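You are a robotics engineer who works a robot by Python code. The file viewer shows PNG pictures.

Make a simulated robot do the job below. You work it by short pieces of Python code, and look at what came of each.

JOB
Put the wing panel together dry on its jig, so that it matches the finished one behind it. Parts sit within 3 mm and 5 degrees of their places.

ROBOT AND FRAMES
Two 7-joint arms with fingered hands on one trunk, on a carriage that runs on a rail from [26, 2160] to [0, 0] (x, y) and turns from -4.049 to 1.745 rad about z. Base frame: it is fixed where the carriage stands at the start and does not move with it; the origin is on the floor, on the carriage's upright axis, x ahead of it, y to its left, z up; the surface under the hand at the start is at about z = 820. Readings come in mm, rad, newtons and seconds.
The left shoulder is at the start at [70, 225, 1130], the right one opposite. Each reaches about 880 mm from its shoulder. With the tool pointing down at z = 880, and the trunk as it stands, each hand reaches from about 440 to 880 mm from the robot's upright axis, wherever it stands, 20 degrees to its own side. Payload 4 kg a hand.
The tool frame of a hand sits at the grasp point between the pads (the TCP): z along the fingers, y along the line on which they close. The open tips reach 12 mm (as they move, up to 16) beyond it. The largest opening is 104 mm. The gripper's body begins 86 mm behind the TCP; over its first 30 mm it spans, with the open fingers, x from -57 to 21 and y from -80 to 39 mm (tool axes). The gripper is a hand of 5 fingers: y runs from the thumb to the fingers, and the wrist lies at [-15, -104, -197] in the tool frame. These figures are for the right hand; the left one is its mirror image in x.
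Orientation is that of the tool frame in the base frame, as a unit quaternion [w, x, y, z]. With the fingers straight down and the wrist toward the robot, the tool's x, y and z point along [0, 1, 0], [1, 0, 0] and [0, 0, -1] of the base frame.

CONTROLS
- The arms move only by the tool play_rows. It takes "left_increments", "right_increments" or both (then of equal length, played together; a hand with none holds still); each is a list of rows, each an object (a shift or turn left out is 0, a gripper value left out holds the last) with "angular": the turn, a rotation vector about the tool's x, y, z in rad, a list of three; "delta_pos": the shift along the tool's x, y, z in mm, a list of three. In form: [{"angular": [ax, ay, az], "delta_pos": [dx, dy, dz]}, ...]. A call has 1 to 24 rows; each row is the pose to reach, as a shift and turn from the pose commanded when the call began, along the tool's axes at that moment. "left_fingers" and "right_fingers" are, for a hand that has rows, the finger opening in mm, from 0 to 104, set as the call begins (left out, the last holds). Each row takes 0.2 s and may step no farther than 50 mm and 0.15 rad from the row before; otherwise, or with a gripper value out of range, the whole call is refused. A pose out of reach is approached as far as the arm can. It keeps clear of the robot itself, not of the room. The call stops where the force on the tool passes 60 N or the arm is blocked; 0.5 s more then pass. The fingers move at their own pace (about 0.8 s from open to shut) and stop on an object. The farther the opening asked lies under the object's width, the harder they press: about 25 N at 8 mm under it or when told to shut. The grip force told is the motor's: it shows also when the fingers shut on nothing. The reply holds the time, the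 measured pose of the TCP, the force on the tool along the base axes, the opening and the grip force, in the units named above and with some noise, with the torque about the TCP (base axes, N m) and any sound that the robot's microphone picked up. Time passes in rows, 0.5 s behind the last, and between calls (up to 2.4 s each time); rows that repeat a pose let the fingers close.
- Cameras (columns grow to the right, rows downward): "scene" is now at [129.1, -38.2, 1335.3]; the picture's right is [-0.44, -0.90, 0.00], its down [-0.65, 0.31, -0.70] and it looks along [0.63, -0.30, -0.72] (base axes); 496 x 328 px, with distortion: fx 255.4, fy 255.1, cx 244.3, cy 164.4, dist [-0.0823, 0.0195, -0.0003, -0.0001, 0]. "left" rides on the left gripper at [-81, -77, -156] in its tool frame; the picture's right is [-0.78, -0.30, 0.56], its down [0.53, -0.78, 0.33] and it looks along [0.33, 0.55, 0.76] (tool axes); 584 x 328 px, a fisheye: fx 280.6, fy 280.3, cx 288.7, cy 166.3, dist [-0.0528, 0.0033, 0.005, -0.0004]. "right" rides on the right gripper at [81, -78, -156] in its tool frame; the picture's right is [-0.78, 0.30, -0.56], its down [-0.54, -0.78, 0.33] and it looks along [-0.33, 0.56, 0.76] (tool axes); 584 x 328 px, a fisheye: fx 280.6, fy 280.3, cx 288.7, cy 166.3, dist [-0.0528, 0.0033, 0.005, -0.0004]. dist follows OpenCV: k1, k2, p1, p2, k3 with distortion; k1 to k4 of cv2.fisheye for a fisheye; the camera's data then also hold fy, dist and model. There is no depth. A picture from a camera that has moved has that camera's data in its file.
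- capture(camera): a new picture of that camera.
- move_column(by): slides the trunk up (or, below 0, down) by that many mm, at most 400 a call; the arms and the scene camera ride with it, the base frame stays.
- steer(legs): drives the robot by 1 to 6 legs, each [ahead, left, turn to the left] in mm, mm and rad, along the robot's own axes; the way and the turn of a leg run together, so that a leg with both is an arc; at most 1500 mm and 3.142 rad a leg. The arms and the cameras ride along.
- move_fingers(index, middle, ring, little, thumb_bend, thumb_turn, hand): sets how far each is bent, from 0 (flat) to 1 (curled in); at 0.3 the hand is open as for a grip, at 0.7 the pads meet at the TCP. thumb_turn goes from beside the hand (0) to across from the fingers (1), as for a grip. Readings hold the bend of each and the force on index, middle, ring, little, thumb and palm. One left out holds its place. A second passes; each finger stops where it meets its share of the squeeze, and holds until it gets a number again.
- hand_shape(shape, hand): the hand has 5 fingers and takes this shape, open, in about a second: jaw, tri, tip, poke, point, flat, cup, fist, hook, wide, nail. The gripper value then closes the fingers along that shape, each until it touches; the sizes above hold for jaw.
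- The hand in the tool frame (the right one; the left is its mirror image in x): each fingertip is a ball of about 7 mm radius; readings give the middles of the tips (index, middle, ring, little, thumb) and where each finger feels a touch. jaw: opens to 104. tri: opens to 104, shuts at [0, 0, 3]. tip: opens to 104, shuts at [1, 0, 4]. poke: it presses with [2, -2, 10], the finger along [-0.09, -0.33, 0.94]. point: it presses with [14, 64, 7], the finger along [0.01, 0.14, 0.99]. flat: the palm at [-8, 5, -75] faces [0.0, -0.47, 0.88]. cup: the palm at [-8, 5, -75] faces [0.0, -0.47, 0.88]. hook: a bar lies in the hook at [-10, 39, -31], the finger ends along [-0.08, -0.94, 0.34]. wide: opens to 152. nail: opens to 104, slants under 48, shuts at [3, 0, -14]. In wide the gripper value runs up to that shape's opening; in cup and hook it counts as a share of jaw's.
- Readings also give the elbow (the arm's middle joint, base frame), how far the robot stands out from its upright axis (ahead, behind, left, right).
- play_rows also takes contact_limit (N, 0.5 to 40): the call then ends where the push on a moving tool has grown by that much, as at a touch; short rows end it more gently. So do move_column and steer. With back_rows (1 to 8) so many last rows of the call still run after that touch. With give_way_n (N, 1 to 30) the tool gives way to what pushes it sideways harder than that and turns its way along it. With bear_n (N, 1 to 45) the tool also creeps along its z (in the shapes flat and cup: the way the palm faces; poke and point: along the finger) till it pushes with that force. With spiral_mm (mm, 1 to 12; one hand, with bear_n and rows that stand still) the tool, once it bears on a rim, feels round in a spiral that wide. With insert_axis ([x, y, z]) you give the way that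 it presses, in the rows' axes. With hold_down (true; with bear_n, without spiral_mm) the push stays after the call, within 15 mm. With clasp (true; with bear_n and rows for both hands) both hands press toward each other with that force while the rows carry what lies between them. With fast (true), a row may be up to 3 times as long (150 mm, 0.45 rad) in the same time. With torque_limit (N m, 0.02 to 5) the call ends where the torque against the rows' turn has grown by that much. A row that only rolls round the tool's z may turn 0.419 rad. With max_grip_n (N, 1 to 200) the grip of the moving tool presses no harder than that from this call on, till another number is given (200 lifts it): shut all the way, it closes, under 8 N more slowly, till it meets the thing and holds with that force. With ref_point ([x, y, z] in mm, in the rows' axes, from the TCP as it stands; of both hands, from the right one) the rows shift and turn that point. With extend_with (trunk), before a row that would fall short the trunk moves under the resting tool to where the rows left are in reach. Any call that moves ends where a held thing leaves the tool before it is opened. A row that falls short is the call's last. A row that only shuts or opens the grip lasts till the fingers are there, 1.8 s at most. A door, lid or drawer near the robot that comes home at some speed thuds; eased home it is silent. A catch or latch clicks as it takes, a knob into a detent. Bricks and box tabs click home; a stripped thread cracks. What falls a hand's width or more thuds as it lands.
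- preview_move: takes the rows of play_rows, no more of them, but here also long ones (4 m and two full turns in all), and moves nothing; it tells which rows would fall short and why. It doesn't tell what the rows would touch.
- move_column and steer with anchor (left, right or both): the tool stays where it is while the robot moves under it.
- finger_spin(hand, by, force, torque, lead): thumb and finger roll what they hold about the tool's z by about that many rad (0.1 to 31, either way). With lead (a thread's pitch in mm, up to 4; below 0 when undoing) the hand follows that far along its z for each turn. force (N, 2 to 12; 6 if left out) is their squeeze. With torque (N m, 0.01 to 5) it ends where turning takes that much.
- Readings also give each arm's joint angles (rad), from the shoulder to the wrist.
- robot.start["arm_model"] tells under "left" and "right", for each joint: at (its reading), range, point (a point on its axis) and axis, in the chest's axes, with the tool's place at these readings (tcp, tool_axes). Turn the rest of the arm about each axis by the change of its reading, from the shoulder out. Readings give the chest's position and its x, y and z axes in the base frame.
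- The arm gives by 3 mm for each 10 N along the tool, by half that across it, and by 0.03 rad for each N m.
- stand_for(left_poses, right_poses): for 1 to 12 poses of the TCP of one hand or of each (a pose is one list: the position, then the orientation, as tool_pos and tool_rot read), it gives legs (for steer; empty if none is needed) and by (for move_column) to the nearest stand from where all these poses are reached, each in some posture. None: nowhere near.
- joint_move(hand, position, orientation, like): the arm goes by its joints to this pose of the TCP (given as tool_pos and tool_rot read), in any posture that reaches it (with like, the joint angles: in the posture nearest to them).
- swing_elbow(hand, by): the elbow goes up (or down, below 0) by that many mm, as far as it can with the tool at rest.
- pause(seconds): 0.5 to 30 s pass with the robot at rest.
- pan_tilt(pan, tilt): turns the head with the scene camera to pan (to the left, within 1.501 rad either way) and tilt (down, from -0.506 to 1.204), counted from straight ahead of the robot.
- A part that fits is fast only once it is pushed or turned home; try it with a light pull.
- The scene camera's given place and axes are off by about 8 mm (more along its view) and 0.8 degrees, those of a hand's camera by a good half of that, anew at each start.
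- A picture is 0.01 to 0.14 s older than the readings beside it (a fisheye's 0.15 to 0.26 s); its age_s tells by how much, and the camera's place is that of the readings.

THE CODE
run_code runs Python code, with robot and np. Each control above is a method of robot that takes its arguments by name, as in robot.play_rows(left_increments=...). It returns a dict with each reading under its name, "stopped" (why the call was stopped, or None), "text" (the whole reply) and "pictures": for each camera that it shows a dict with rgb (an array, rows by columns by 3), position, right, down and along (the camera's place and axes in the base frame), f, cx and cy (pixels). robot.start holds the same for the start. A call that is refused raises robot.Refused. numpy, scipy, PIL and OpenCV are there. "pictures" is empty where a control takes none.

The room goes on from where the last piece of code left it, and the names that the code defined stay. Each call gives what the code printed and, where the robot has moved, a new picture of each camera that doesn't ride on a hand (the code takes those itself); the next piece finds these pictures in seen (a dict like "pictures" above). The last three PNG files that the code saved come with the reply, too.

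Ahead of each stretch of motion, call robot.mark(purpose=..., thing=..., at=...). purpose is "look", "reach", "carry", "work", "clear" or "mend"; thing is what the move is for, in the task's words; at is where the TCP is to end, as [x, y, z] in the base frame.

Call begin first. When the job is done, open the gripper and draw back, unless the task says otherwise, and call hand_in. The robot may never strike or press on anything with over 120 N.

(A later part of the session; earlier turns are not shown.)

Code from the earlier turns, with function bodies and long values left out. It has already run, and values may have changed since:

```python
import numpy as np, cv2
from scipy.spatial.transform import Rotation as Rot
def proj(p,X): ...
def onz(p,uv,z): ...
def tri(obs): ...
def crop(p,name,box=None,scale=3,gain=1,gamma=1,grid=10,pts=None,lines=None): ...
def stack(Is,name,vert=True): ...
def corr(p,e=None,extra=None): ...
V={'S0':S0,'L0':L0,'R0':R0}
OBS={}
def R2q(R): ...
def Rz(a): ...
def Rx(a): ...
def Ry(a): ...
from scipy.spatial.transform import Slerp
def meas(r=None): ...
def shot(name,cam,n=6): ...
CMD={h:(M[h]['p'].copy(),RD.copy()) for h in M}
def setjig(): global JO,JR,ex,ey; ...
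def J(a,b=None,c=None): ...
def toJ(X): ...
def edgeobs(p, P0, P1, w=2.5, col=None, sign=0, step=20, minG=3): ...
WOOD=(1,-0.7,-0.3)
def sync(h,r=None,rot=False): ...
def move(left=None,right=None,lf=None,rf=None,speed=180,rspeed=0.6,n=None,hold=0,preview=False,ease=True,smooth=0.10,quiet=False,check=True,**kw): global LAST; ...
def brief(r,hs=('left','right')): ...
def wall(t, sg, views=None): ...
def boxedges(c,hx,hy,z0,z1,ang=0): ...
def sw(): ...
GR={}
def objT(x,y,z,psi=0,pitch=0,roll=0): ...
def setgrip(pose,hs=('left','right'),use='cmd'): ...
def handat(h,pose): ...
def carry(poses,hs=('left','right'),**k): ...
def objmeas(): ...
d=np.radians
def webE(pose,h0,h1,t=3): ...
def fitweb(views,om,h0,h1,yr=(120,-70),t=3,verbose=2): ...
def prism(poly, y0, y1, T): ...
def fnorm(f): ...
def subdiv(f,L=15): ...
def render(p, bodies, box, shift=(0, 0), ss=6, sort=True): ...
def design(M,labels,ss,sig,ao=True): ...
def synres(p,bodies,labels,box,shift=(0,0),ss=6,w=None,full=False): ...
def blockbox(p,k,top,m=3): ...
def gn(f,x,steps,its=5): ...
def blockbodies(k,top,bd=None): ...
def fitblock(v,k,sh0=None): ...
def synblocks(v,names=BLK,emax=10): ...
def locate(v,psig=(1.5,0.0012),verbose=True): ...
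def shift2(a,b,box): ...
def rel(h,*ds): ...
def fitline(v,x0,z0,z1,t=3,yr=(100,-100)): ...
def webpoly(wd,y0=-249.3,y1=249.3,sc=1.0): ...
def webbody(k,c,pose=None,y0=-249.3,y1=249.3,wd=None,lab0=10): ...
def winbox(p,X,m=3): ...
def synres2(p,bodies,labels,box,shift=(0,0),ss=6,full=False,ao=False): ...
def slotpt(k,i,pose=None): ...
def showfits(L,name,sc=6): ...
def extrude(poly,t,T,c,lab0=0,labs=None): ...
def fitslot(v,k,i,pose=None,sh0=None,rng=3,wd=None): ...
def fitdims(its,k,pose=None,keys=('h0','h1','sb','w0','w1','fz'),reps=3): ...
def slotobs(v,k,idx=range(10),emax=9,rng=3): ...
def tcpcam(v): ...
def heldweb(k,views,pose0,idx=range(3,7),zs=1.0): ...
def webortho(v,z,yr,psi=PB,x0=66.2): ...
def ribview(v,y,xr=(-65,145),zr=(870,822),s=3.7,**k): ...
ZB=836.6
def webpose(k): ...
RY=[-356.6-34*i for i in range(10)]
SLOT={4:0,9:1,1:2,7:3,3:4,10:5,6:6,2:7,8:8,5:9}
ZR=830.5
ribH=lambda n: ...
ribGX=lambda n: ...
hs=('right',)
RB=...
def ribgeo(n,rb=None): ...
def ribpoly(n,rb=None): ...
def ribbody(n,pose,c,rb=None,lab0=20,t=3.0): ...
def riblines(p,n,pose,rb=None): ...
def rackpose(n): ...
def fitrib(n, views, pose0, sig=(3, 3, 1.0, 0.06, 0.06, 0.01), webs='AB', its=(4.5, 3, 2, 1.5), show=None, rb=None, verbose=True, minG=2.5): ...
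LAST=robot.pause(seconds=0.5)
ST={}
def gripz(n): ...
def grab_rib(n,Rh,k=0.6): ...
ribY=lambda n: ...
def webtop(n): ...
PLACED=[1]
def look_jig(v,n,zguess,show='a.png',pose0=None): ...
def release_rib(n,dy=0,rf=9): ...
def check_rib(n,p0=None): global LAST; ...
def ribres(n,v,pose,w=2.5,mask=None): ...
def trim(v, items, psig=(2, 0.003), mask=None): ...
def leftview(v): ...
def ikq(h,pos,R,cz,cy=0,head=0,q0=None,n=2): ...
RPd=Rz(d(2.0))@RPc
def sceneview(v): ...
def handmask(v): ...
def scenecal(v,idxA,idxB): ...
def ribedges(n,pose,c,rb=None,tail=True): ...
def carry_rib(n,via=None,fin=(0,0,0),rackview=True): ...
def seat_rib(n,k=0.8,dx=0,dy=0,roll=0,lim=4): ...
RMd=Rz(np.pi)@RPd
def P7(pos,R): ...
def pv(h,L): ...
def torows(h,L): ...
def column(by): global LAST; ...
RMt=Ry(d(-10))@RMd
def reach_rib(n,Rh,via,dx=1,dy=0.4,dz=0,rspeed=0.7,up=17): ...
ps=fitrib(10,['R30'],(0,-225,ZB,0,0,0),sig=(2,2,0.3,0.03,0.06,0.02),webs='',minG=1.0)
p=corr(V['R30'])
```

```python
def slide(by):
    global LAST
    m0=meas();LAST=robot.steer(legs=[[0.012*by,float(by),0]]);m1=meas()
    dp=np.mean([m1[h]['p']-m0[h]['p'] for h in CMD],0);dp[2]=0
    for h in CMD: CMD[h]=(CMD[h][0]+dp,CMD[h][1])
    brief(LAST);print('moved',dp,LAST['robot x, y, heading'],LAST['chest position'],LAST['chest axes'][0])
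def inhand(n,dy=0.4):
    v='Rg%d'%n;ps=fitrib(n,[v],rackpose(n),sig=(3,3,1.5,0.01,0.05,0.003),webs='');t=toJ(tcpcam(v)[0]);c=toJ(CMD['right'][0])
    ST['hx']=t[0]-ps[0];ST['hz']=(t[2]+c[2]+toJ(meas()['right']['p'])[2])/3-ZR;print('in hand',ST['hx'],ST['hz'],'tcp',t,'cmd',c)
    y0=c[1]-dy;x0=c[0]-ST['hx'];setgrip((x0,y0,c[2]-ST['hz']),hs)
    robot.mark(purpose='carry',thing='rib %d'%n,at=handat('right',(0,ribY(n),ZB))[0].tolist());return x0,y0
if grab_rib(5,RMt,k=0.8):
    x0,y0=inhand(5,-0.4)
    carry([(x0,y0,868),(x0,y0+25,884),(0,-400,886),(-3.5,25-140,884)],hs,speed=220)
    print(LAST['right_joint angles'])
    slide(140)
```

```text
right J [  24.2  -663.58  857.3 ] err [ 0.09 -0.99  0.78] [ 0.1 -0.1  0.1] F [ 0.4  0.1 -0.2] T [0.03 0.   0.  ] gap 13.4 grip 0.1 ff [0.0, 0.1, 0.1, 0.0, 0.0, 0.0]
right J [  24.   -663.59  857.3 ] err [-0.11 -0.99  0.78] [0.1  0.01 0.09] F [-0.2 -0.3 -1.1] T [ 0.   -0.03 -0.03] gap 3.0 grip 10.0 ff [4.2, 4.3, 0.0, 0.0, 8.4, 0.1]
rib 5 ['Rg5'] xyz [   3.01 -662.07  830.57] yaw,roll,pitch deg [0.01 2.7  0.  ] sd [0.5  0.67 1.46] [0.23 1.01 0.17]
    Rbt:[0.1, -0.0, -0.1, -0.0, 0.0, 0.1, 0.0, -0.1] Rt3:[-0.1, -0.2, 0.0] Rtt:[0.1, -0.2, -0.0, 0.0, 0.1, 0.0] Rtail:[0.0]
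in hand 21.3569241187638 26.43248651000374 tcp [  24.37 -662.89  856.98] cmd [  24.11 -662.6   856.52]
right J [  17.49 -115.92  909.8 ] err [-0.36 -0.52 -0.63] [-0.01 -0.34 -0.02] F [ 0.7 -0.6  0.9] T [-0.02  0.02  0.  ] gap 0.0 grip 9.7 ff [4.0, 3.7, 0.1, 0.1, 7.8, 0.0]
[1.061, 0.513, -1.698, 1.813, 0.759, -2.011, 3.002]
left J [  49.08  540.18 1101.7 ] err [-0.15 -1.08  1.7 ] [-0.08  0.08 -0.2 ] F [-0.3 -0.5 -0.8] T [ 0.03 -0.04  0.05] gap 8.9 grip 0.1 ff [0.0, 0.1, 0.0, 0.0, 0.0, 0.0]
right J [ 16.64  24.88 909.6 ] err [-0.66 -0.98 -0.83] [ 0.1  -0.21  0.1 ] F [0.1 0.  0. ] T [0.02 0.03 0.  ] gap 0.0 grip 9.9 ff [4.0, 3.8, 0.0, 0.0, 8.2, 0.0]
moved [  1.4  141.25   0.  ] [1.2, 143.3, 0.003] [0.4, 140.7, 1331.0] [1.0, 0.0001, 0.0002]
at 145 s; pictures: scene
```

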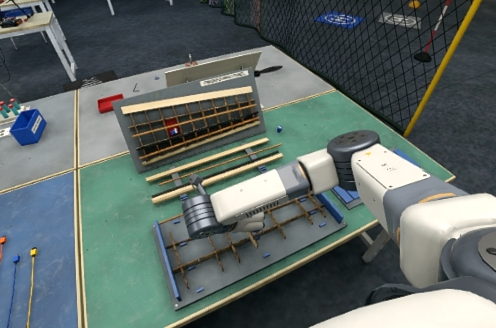

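```python
_re2=ribedges
def ribedges(n,pose,c,rb=None,tail=True):
    E=_re2(n,pose,c,rb,tail);O,Ro=objT(*pose);g=ribgeo(n,rb);cl=Ro.T@(c-O);s=1.5*np.sign(cl[1]);sg=1 if s<0 else -1;P=lambda x,y,z:O+Ro@np.array([x,y,z])
    if pose[2]>ZB+14 and cl[0]>40:
        b=RB['bw']/2
        for sx in (-1,1):
            x=g['xw']+sx*b;yy=s if (cl[0]-x)*sx>0 else -s
            E.append(dict(a=P(x,yy,0.5),b=P(x,yy,4.0),col=WOOD,sign=sx*sg,step=9,tag='n%d'%sx))
    return E
v='Rj5a';shot(v,'right',12)
slotobs(v,'A',[4,5,7]);slotobs(v,'B',[1,4,5,7],emax=7);synblocks(v,['F0','F1','F2','T0','T1','T2'],emax=7);locate(v);t=toJ(tcpcam(v)[0]);print(t,toJ(CMD['right'][0]))
ps=fitrib(5,[v],(t[0]-ST['hx'],t[1]+0.4,t[2]-ST['hz'],0,0,0),sig=(3,3,1.0,0.06,0.06,0.01),show='a.png')
crop(V[v],'b.png',None,2.5,gamma=0.8,grid=40)
q=np.array(ps);setgrip(tuple(q),hs)
print(pv('right',[handat('right',p) for p in [(0,25,webtop(5)+4,0,0,0),(0,25,ZB-2,0,0,0)]]))
```

```text
Rj5a A [(4, [-0.1, -4.2], 15.8, 'X'), (5, [3.8, -1.6], 19.7, 'X'), (7, [-1.2, -0.6], 3.8, '')]
Rj5a B [(4, [-1.1, -0.3], 10.2, 'X'), (5, [-0.2, -1.2], 3.6, ''), (7, [-1.5, 1.3], 3.3, '')]
Rj5a [('F1', [-4.6, 1.8], 4.4, 0.0, 'X'), ('F2', [-0.6, -1.8], 13.6, 0.61, 'X'), ('T1', [-0.1, -1.2], 3.0, 0.91, ''), ('T2', [-0.3, -0.2], 2.7, 0.93, '')]
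Rj5a cam [-0.94  1.77  1.51] [-0.02  0.04  0.03] tcp shift [-1.    1.7   1.56] res [ 0.1  0.  -0.5  0.1  0.8 -1.7  0.1  0.1 -0.2  0.1]
[ 17.57  26.79 911.43] [ 17.29  25.86 910.43]
rib 5 ['Rj5a'] xyz [ -4.17   9.5  885.48] yaw,roll,pitch deg [ 11.68 -24.79   0.02] sd [2.53 0.99 1.08] [0.4  0.72 0.57]
    Rbt:[-0.1, -0.1, -0.1, -0.1, -0.1, 0.1, 0.1, 0.4] Rt3:[0.6, 0.0, -0.2] Rtt:[-0.1, 0.0, 0.2, 0.4] Rtail:[0.6] Rn-1:[0.5]
every row is in reach
right fingertips at the last pose, as now bent (base frame): [[472.0, -55.0, 858.0], [455.0, -51.0, 856.0], [430.0, -61.0, 922.0], [418.0, -58.0, 926.0], [465.0, -42.0, 862.0]]
at 145 s; pictures: scene, a.png, b.png
```

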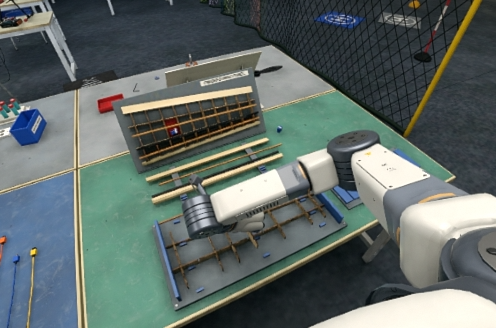

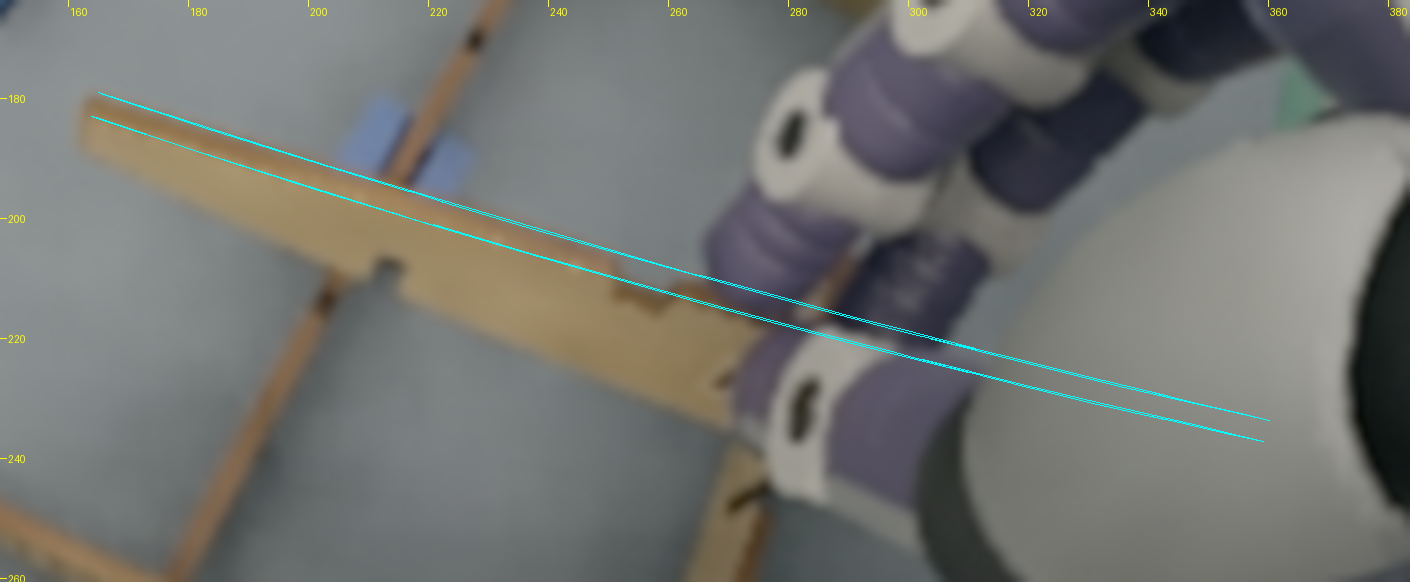

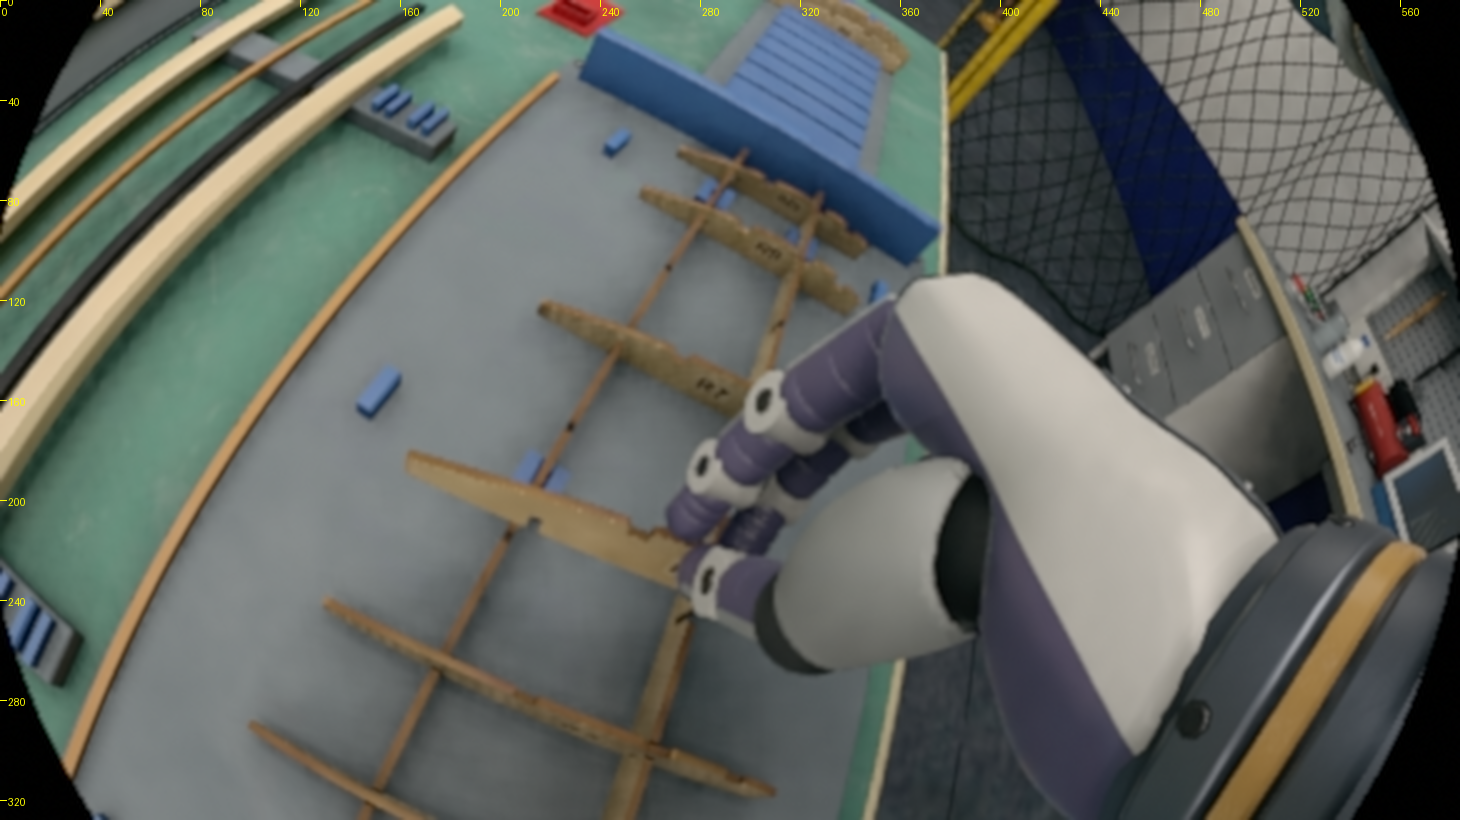

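```python
def fitrib_multi(n,views,pose0,show=None,yaws=(-4,-2,0,2,4),rolls=(0,4),**k):
    best=None
    import io,contextlib
    for yw in yaws:
        for rl in rolls:
            p0=np.array(pose0,float);p0[3]+=d(yw);p0[4]+=d(rl);p0[1]+=-ST['hx']*d(yw)+ST['hz']*d(rl)
            sc=0
            for v in views:
                p=corr(V[v]);p['mask']=handmask(v)
                for e in ribedges(n,p0,p['position']):
                    if e['tag'] in('bn','bm','bt','tn','t1','t2','t3','tt'):
                        sc+=sum(min(o[3],12)*e['step'] for o in edgeobs(p,e['a'],e['b'],2.0,e['col'],e['sign'],e['step'],2.0))
            if best is None or sc>best[0]: best=(sc,p0)
    print('start',best[1][:3],np.degrees(best[1][3:]))
    return fitrib(n,views,best[1],show=show,its=(2.5,2,1.5,1.5),**k)
OBS.pop((v,'B_7'),None);locate(v);t=toJ(tcpcam(v)[0]);print(t)
ps=fitrib_multi(5,[v],(t[0]-ST['hx'],t[1]+0.4,t[2]-ST['hz'],0,0,0),sig=(3,3,1.0,0.06,0.06,0.01),show='a.png')
setgrip(tuple(ps),hs)
print(pv('right',[handat('right',p) for p in [(0,25,webtop(5)+4,0,0,0),(0,25,ZB-2,0,0,0)]]))
```

```text
Rj5a cam [-0.85  1.62  1.03] [-0.02  0.03  0.02] tcp shift [-0.89  1.55  1.09] res [ 0.4 -0.1 -0.3  0.   0.1  0.1 -0.1 -0.1]
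[ 17.68  26.64 910.95]
start [ -3.68  27.39 884.52] [4. 4. 0.]
rib 5 ['Rj5a'] xyz [ -4.98  28.47 884.08] yaw,roll,pitch deg [3.9  6.8  0.15] sd [0.22 0.44 1.  ] [0.33 0.7  0.56]
    Rbm:[-0.0, 0.0, -0.0, -0.1, 0.0, -0.0, 0.1, 0.0] Rbt:[0.1, 0.0, 0.1, 0.1, 0.1, 0.0, 0.1, 0.0] Rt3:[0.3, 0.1, 0.1] Rtt:[-0.1, -0.2, -0.4, -0.4, -0.3] Rtail:[-0.9] Rn-1:[0.1]
right hand would fall short: row 1, 2 (row 1: joint 6, 7 at its end (1 is at the shoulder); short by 17.0 mm and 0.122 rad; another posture of the arm reaches the last pose; with extend_with the robot looks for a place from which the rows are in reach)
right fingertips at the last pose, as now bent (base frame): [[471.0, -56.0, 860.0], [453.0, -57.0, 856.0], [426.0, -34.0, 918.0], [414.0, -30.0, 921.0], [462.0, -44.0, 856.0]]
at 145 s; pictures: scene, a.png
```

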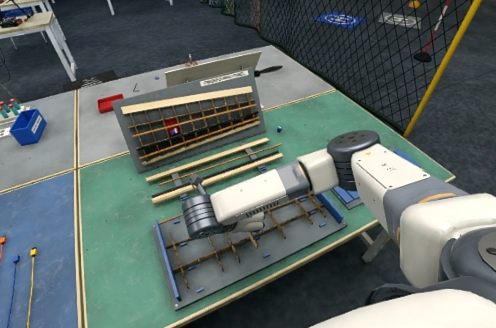

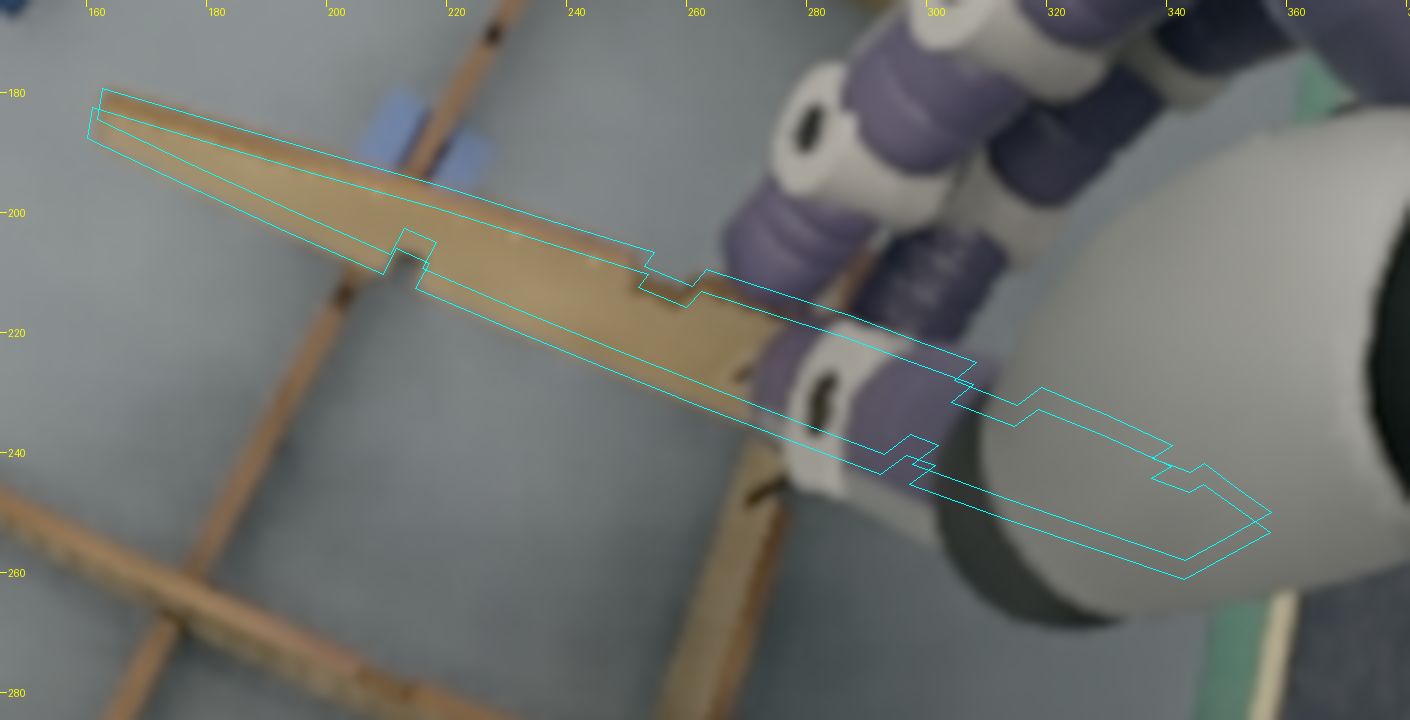

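```python
for sh in (40,80,120,160):
    L=[handat('right',p) for p in [(ps[0],ps[1]-sh,ps[2],*ps[3:]),(0,25-sh,webtop(5)+4,0,0,0),(0,25-sh,ZB-2,0,0,0),(0,27-sh,ZB-2,d(-2),d(-2),0),(0,25-sh,ZB+50,0,0,0)]]
    print(sh,pv('right',L)[:170])
print(LAST['right_elbow'])
```

```text
40 right hand would fall short: row 5 (row 5: joint 6, 7 at its end (1 is at the shoulder); short by 52.0 mm and 0.035 rad; another posture of the arm reaches the last pose;
80 every row is in reach
right fingertips at the last pose, as now bent (base frame): [[470.0, -136.0, 912.0], [452.0, -137.0, 908.0], [425.0, -114.0, 970.0], [413.0, -111.0
120 every row is in reach
right fingertips at the last pose, as now bent (base frame): [[469.0, -177.0, 912.0], [451.0, -177.0, 908.0], [425.0, -154.0, 970.0], [412.0, -151.0
160 every row is in reach
right fingertips at the last pose, as now bent (base frame): [[469.0, -217.0, 912.0], [451.0, -217.0, 908.0], [424.0, -194.0, 970.0], [412.0, -191.0
[338.9, -233.1, 1180.9]
at 145 s; pictures: scene
```

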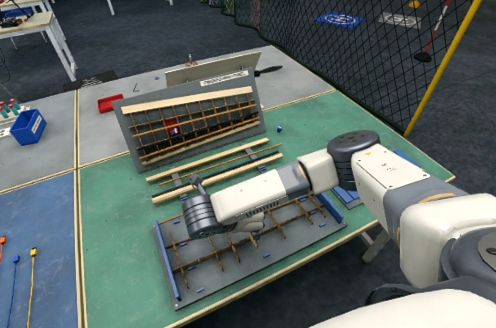

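```python
m0=meas();LAST=robot.steer(legs=[[1.2,100.,0]],anchor='right');m1=meas()
CMD['left']=(CMD['left'][0]+(m1['left']['p']-m0['left']['p'])*[1,1,0],CMD['left'][1])
brief(LAST);print(LAST['right_joint angles'],LAST['chest position'],m1['right']['p']-m0['right']['p'])
```

```text
left J [  48.38  641.08 1101.1 ] err [-0.15 -1.08  1.1 ] [-0.08  0.08 -0.2 ] F [-0.1 -0.3  0.4] T [ 0.01 -0.02  0.  ] gap 8.9 grip 0.0 ff [0.0, 0.1, 0.0, 0.0, 0.0, 0.0]
right J [ 16.43  25.18 910.  ] err [-0.86 -0.68 -0.43] [ 0.1  -0.21  0.1 ] F [ 0.2 -0.4 -0.6] T [ 0.   -0.02 -0.02] gap 0.9 grip 9.7 ff [4.3, 3.7, 0.0, 0.0, 8.1, 0.0]
[1.08, 0.789, -1.723, 1.913, 0.691, -1.874, 2.883] [2.4, 241.4, 1329.6] [-0.2  0.3  0.4]
at 148 s; pictures: scene
```

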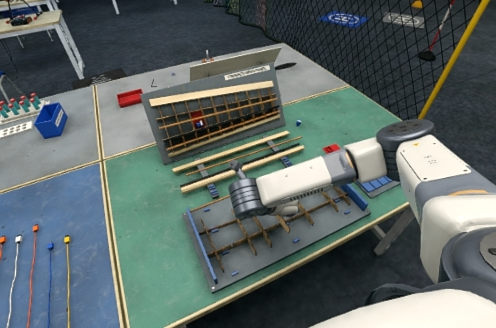

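```python
setgrip(tuple(ps),hs)
carry([(0,25,webtop(5)+4,0,d(0.8),0)],hs,speed=60,rspeed=0.25,hold=2)
def look_jig2(v,n,A,B,blocks=('F0','F1','F2','T0','T1','T2'),p0=None,show='a.png',sig=(3,3,1.0,0.06,0.06,0.01),**k):
    shot(v,'right',12);slotobs(v,'A',A);slotobs(v,'B',B,emax=7);synblocks(v,list(blocks),emax=7);locate(v);t=toJ(tcpcam(v)[0]);print('tcp',t,'cmd',toJ(CMD['right'][0]))
    O,Ro=objT(0,0,0);Rh=CMD['right'][1];Rob=Rh@GR['right'][1].T;o=toJ(J(t)-Rob@GR['right'][0])
    e=Rot.from_matrix(JR.T@Rob).as_euler('ZXY')
    ps=fitrib(n,[v],(*o,*e) if p0 is None else p0,sig=sig,show=show,its=(3,2,1.5,1.5),**k);ST['ps']=ps;ST['t']=t;return ps
ps=look_jig2('Rj5',5,[7],[5],blocks=('T1','T2'))
print(LAST['right_joint angles'])
```

```text
right J [ 21.17  22.34 889.1 ] err [-0.8  -1.32  0.22] [ 0.29 -0.28  0.41] F [-0.4 -0.9  0.5] T [ 0.01 -0.02  0.02] gap 0.9 grip 10.4 ff [4.4, 3.6, 0.0, 0.0, 8.0, 0.1]
Rj5 A [(7, [-1.1, 0.7], 5.0, '')]
Rj5 B [(5, [-0.9, 0.7], 3.6, '')]
Rj5 [('T1', [-0.6, -0.2], 3.1, 0.96, ''), ('T2', [-0.1, -0.6], 2.9, 0.99, '')]
Rj5 cam [-0.45 -0.34  0.47] [0.04 0.09 0.06] tcp shift [-0.59 -0.3   0.5 ] res [ 0.5 -0.5  0.1 -0.5 -0.1  0.2 -0.2  0.6]
tcp [ 21.39  23.38 890.93] cmd [ 21.98  23.66 888.88]
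rib 5 ['Rj5'] xyz [ -1.92  24.39 864.37] yaw,roll,pitch deg [ 1.11  3.63 -0.07] sd [0.45 0.54 0.99] [0.36 0.81 0.57]
    Rbm:[-0.0, -0.0, -0.1, -0.1, -0.1, -0.0, 0.0, 0.0] Rbt:[0.1, 0.1, 0.1, -0.0, 0.0, 0.1, 0.1, 0.1, -0.0] Rt3:[0.4, 0.2] Rtt:[-0.2, -0.3, -0.4, -0.4, -0.4] Rtail:[-0.2]
[1.038, 0.693, -1.74, 1.787, 0.667, -1.943, 2.936]
at 149 s; pictures: scene, a.png
```

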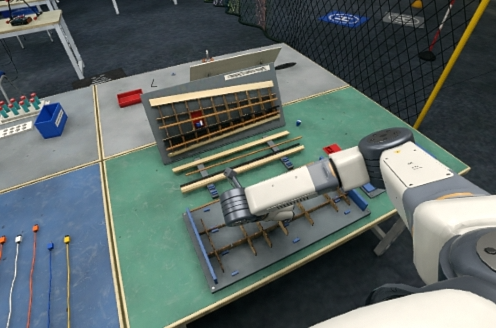

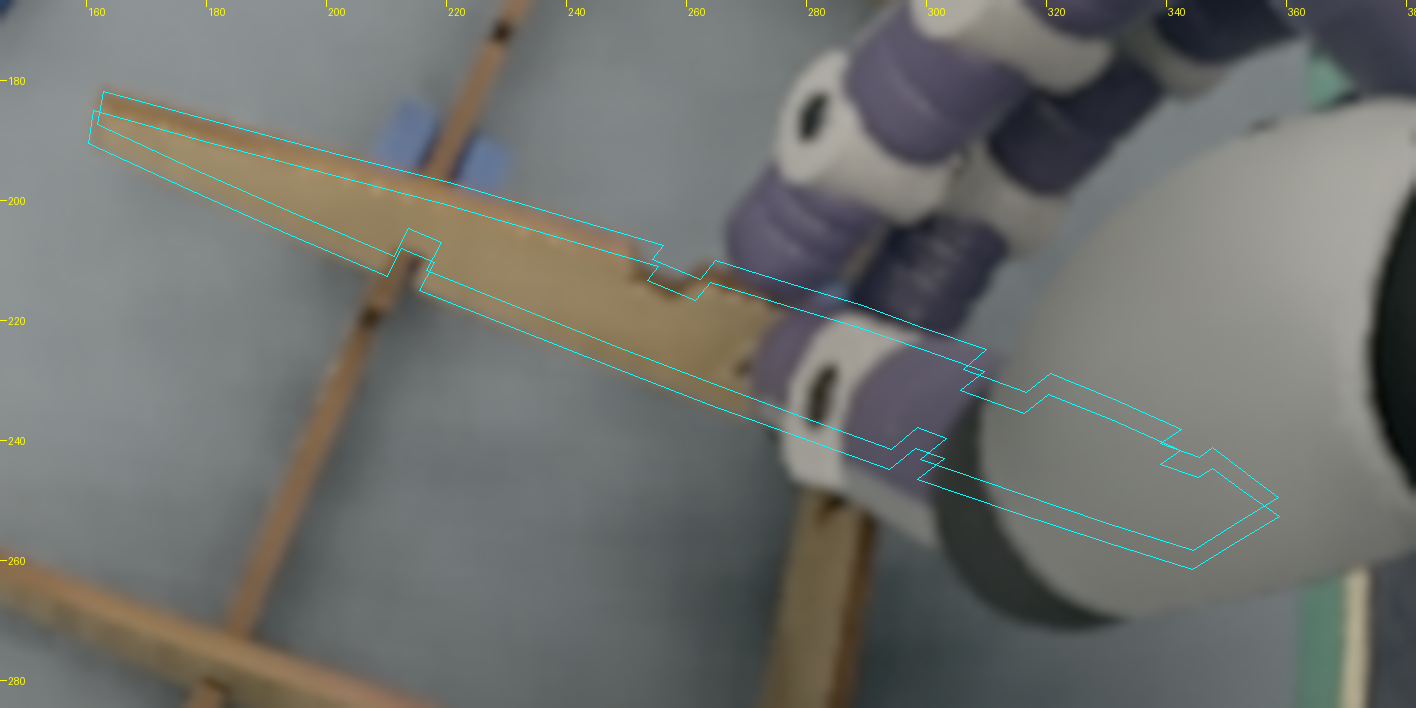

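```python
ps1=np.array(ps)
ps=look_jig2('Rj5b',5,[7],[5,7],blocks=('T1','T2'),p0=(-1.3,24.2,863.4,*ps1[3:]),sig=(1,3,0.7,0.06,0.06,0.01))
p=corr(V['Rj5b']);L=riblines(p,5,ps)+[proj(p,subdiv(f)) for k in 'AB' for f,l in webbody(k,p['position'],None,-10,60)[-2:]]
stack([crop(p,None,(190,190,240,240),14,gamma=0.8,lines=L),crop(p,None,(190,190,240,240),14,gamma=0.8)],'b.png',False)
print(LAST['right_fingertips'],LAST['right_touch'])
```

```text
Rj5b A [(7, [-1.1, 0.6], 5.0, '')]
Rj5b B [(5, [-1.2, 1.2], 3.6, ''), (7, [-1.1, 1.3], 2.5, '')]
Rj5b [('T1', [-0.6, -0.2], 3.1, 0.96, ''), ('T2', [-0.1, -0.6], 2.9, 0.97, '')]
Rj5b cam [-0.61 -0.1   1.16] [0.03 0.1  0.1 ] tcp shift [-0.7  -0.12  1.2 ] res [ 0.2 -0.1  0.1 -0.8  0.4 -0.9 -0.1  0.4 -0.4  1. ]
tcp [ 21.28  23.56 891.64] cmd [ 21.98  23.66 888.88]
rib 5 ['Rj5b'] xyz [ -1.73  23.67 863.42] yaw,roll,pitch deg [ 1.19  4.01 -0.13] sd [0.19 0.38 0.66] [0.34 0.81 0.53]
    Rbm:[-0.1, -0.0, -0.1, -0.1, -0.1, 0.0, 0.1, 0.1] Rbt:[0.2, 0.1, 0.0, -0.0, 0.0, 0.0, 0.1, 0.1, 0.0] Rt3:[0.5, 0.3] Rtt:[-0.1, -0.3, -0.3, -0.4, -0.4] Rtail:[-0.3] Rn-1:[0.0]
[[8.1, 3.9, 2.5], [-9.1, 5.2, 4.1], [-25.5, -4.3, -64.8], [-37.5, -5.2, -69.8], [-0.9, -8.1, 1.6]] [[6.8, -1.0, 4.6], [-9.9, 0.5, 3.2], None, None, [-1.1, -3.1, 3.6]]
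at 149 s; pictures: a.png, b.png
```

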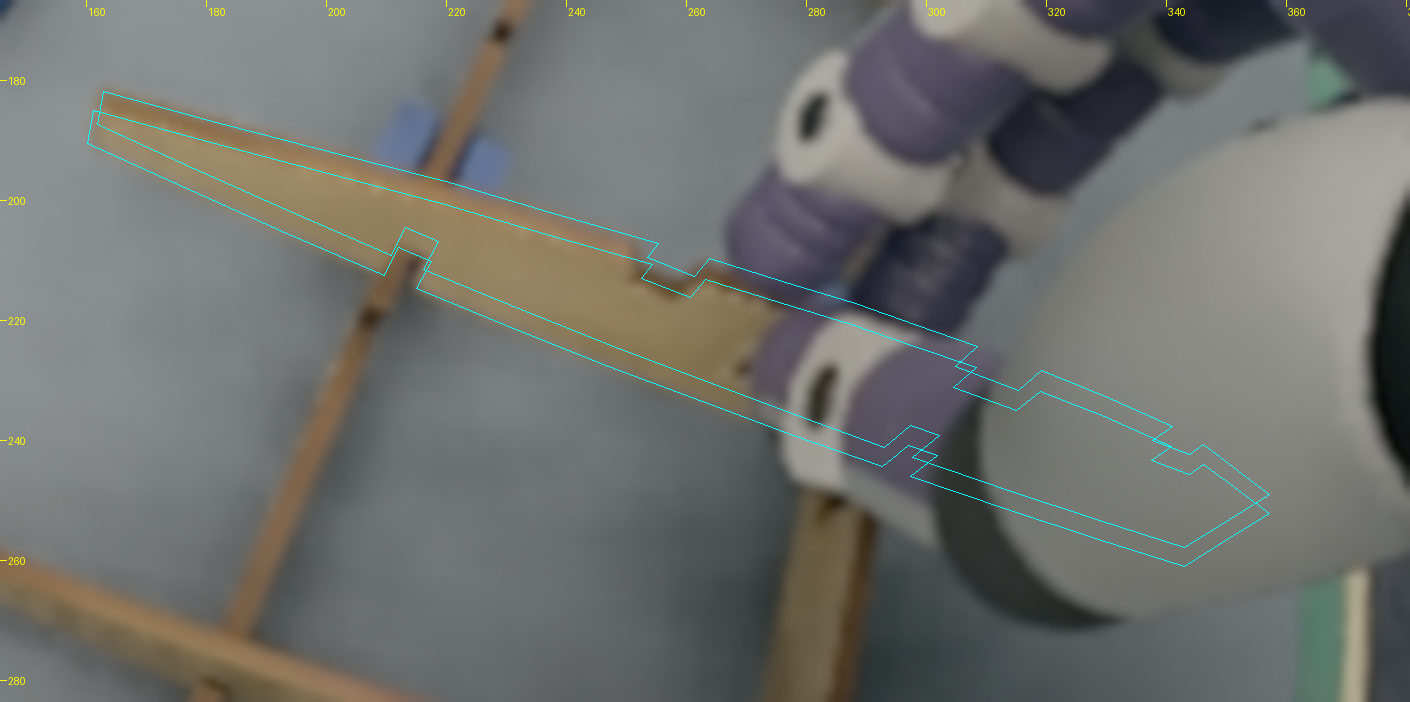

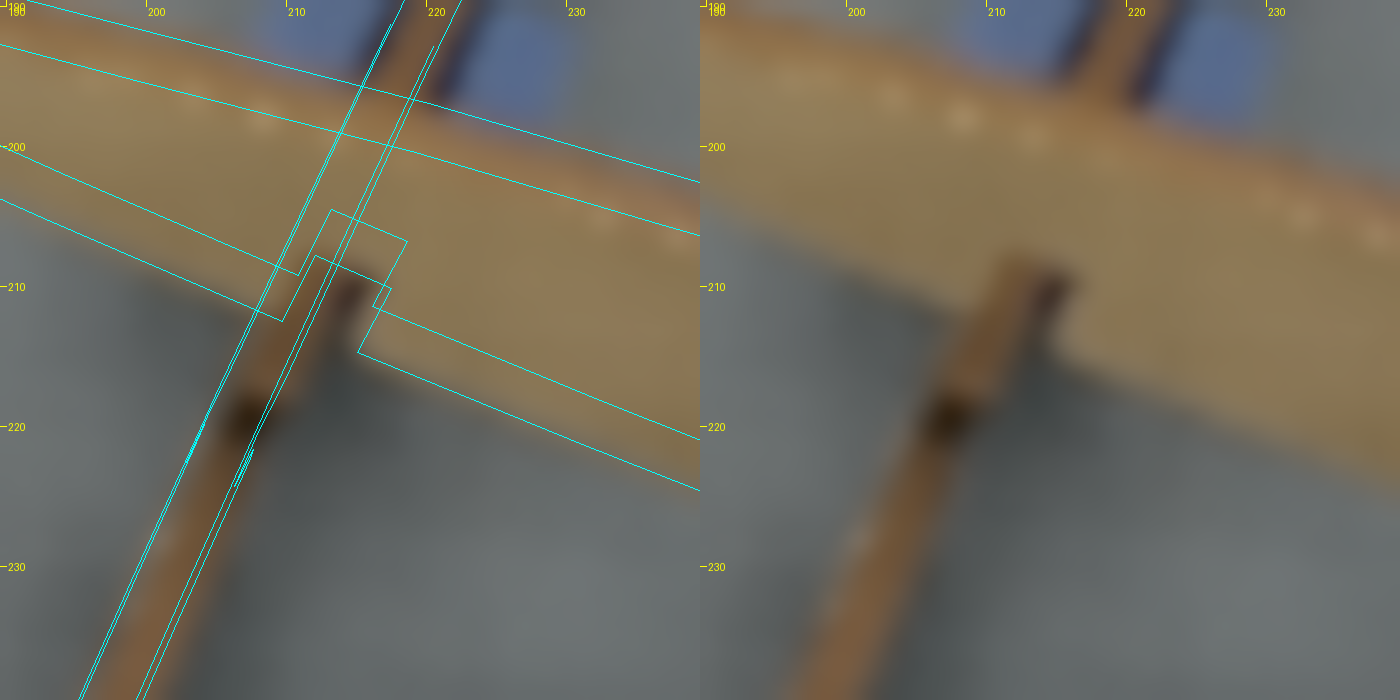

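```python
def seat2(n,ps,t,k=0.8,roll=0,lim=4,dy=0,dx=0):
    err=(t-toJ(CMD['right'][0]))*[1,1,0];Y=ribY(n)
    q=np.array(ps,float);q[:3]-=(1-k)*err;setgrip(tuple(q),hs);print('arm error',err)
    carry([(dx,Y+dy,webtop(n)+2,0,roll,0),(dx,Y+dy,ZB-2,0,roll,0)],hs,speed=20,rspeed=0.12,contact_limit=lim,ease=False,smooth=0.02)
    global LAST
    LAST=robot.pause(seconds=0.5);brief(LAST,hs)
seat2(5,(-1.2,24.0,862.6,d(1.15),d(3.8),0),np.array([21.35,23.3,890]),roll=d(1.0))
ps=look_jig2('Rs5',5,[7],[5,7],blocks=('T1','T2'),sig=(1,3,2,0.06,0.06,0.03))
```

```text
arm error [-0.63 -0.36  0.  ]
STOPPED: stopped in row 9 (right hand): the force on the tool changed by as much as was asked; the commanded pose now lies on the row's line, as far along as the tool got
right J [ 20.94  24.54 866.7 ] err [-2.1  -0.87  0.  ] [ 0.44 -0.21  0.17] F [-0.9  0.4  0.5] T [ 0.02 -0.04  0.03] gap 0.8 grip 9.8 ff [4.6, 4.2, 0.0, 0.0, 8.9, 0.0]
right J [ 22.14  24.55 868.1 ] err [-0.9  -0.85  1.4 ] [ 0.44 -0.21  0.17] F [-2.2  0.3  0.5] T [-0.01  0.05  0.02] gap 0.9 grip 10.0 ff [4.8, 4.2, 0.0, 0.0, 8.8, 0.1]
Rs5 A [(7, [-1.0, -0.4], 4.4, '')]
Rs5 B [(5, [-1.2, 0.4], 3.2, ''), (7, [-1.2, 1.0], 3.0, '')]
Rs5 [('T1', [-0.4, -0.2], 3.6, 0.9, ''), ('T2', [0.2, 0.1], 5.1, 0.94, '')]
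Rs5 cam [-0.74  0.58  1.26] [0.04 0.02 0.05] tcp shift [-0.71  0.63  1.22] res [ 0.1  0.5  0.2 -0.4  0.4 -0.8 -0.1  0.1 -0.6  0.2]
tcp [ 22.46  25.4  867.64] cmd [ 23.04  25.41 866.7 ]
rib 5 ['Rs5'] xyz [ -0.06  25.05 841.95] yaw,roll,pitch deg [-1.11 -2.52 -1.64] sd [0.57 1.12 1.83] [1.07 0.89 1.86]
    Rbm:[-0.0, -0.1, -0.1, -0.2, -0.0, 0.1, 0.0, 0.0] Rbt:[0.1, -0.0, 0.0, 0.1, 0.1, 0.0, 0.1, 0.1, 0.0] Rt3:[0.7, 0.4] Rtt:[-0.3, -0.2, -0.3, -0.4, -0.4] Rtail:[-0.0]
at 152 s; pictures: scene, a.png
```

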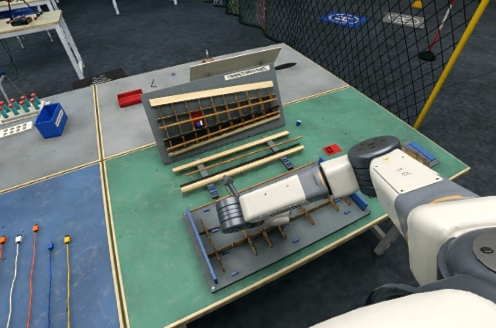

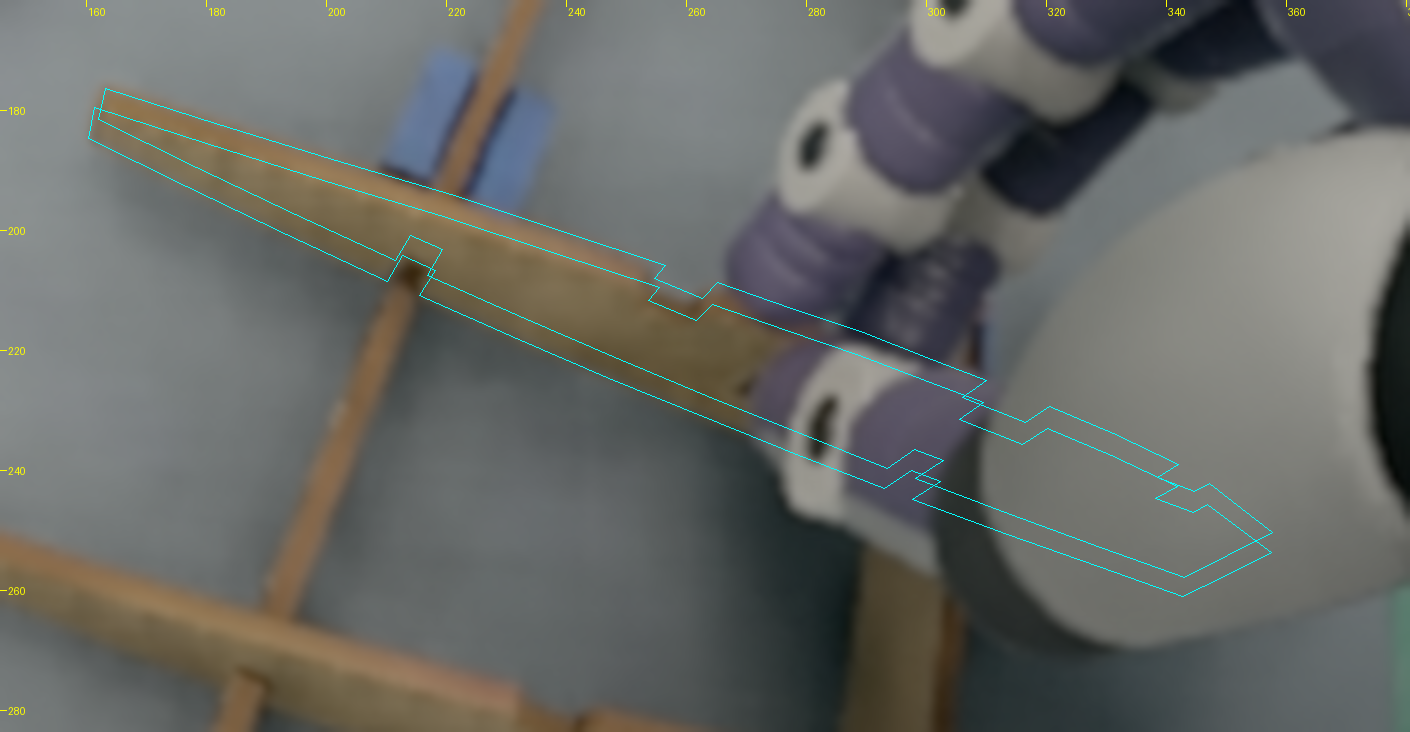

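```python
p0,R0_=CMD['right']
R1_=Rz(d(1.6))@R0_
move(right=[(p0+JR@[-0.6,1.0,0.3],R1_),(p0+JR@[-0.6,1.0,-5.5],R1_)],speed=7,rspeed=0.05,contact_limit=6,ease=False,smooth=0.02)
LAST=robot.pause(seconds=0.5);brief(LAST,hs)
ps=look_jig2('Rs5b',5,[7],[5,7],blocks=('T1','T2'),sig=(1,3,2,0.06,0.06,0.03),p0=(0,25,837,0,0,0))
```

```text
STOPPED: stopped in row 7 (right hand): the force on the tool changed by as much as was asked; the commanded pose now lies on the row's line, as far along as the tool got
right J [ 20.63  25.13 866.1 ] err [-1.8  -1.27  0.74] [-0.04 -0.02  0.13] F [-2.3 -0.2  2.4] T [ 0.   -0.02  0.01] gap 0.9 grip 10.2 ff [5.5, 4.1, 0.0, 0.0, 9.3, 0.0]
right J [ 20.64  25.03 866.1 ] err [-1.8  -1.37  0.74] [-0.04 -0.02  0.13] F [-1.2 -0.2  3.9] T [ 0.01  0.04 -0.03] gap 0.8 grip 10.0 ff [5.6, 3.6, 0.0, 0.0, 8.8, 0.0]
Rs5b A [(7, [-1.0, -0.6], 5.0, '')]
Rs5b B [(5, [-3.0, 3.1], 3.5, ''), (7, [-1.7, 0.3], 3.1, '')]
Rs5b [('T1', [-1.4, 0.8], 4.4, 0.93, ''), ('T2', [-0.6, 0.3], 6.3, 1.05, '')]
Rs5b cam [-1.14 -0.91  1.13] [ 0.07 -0.02  0.01] tcp shift [-1.07 -0.73  0.97] res [-0.2  1.   1.2 -2.4  0.4  0.2 -0.2  0.  -0.4  0. ]
tcp [ 22.19  24.88 866.39] cmd [ 22.44  26.41 865.36]
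rib 5 ['Rs5b'] xyz [  0.  25. 837.] yaw,roll,pitch deg [0. 0. 0.] sd [1. 3. 2.] [3.44 3.44 1.72]
at 154 s; pictures: scene, a.png
```

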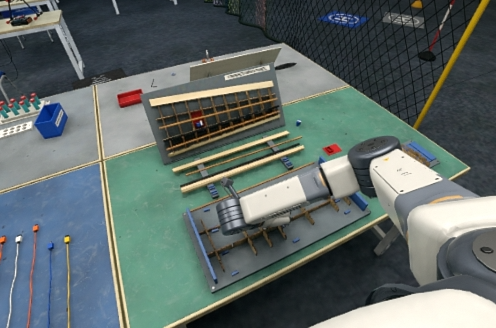

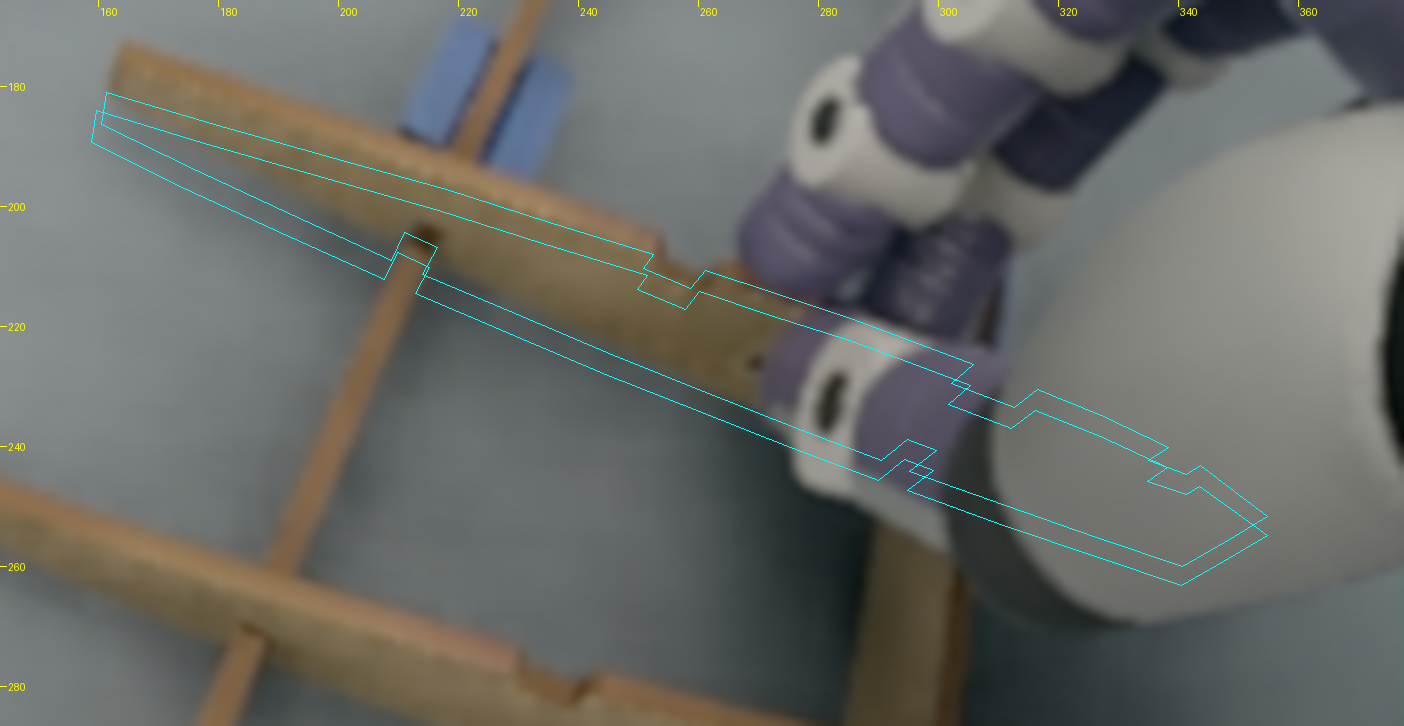

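```python
OBS.pop(('Rs5b','B_5'),None);locate('Rs5b')
ps=fitrib(5,['Rs5b'],(0,25,839.5,d(-1.5),d(-2),d(-3.5)),sig=(1,1,1,0.06,0.06,0.04),its=(3,2,1.5))
robot.mark(purpose='mend',thing='rib 5',at=(CMD['right'][0]+[0,0,4.5]).tolist())
move(right=rel('right',(0,0,4.5)),speed=15,ease=False,hold=2)
ps=look_jig2('Rs5c',5,[7],[7],blocks=('T1','T2'),sig=(1,1,1.5,0.06,0.06,0.04),p0=(0,25,843,d(-0.5),d(-1),d(-2.5)))
stack([crop(V[v],None,(150,165,290,245),5,gamma=0.8) for v in('Rj5b','Rs5','Rs5b','Rs5c')],'b.png')
```

```text
Rs5b cam [-0.96 -0.67  0.72] [ 0.03 -0.04 -0.03] tcp shift [-0.91 -0.57  0.63] res [-0.1  0.8  0.6  0.   0.  -0.2 -0.4 -0.1]
rib 5 ['Rs5b'] xyz [ -0.    24.62 839.83] yaw,roll,pitch deg [ 0.15 -2.78 -4.69] sd [0.44 0.56 0.87] [1.21 0.84 2.07]
    Rbm:[0.0, -0.2, -0.0, -0.1, -0.1, 0.1, -0.0, 0.1] Rbt:[0.1, 0.0, 0.1, -0.0, 0.1, 0.0, 0.1, 0.1, 0.0] Rt3:[0.6, 0.3] Rtt:[-0.3, -0.3, -0.3, -0.4, -0.3] Rtail:[-0.1]
right J [ 21.93  25.55 869.8 ] err [-0.51 -0.86 -0.06] [-0.04  0.09  0.11] F [0.5 0.7 0.3] T [-0.02  0.    0.03] gap 0.7 grip 9.9 ff [4.6, 3.6, 0.0, 0.0, 8.2, 0.0]
Rs5c A [(7, [-1.8, -0.8], 4.4, '')]
Rs5c B [(7, [-1.6, 1.3], 3.7, '')]
Rs5c [('T1', [0.8, -0.8], 3.3, 0.93, ''), ('T2', [0.0, 0.1], 4.5, 0.91, '')]
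Rs5c cam [-0.75  3.    2.78] [ 0.04  0.01 -0.01] tcp shift [-0.79  3.12  2.71] res [ 0.2  0.4  0.6 -1.3 -0.1 -0.1 -0.6  0.3]
tcp [ 21.28  26.83 871.64] cmd [ 22.44  26.41 869.86]
rib 5 ['Rs5c'] xyz [ -0.16  24.85 843.32] yaw,roll,pitch deg [ 0.53 -2.84 -3.68] sd [0.48 0.69 1.09] [1.19 0.82 2.05]
    Rbm:[0.1, -0.1, -0.2, -0.2, 0.0, 0.0, 0.1, 0.0] Rbt:[0.0, 0.0, 0.0, 0.1, 0.0, 0.1, 0.0, 0.1, 0.0] Rt3:[0.6, 0.2] Rtt:[-0.2, -0.2, -0.3, -0.4, -0.3] Rtail:[-0.2]
at 156 s; pictures: scene, a.png, b.png
```

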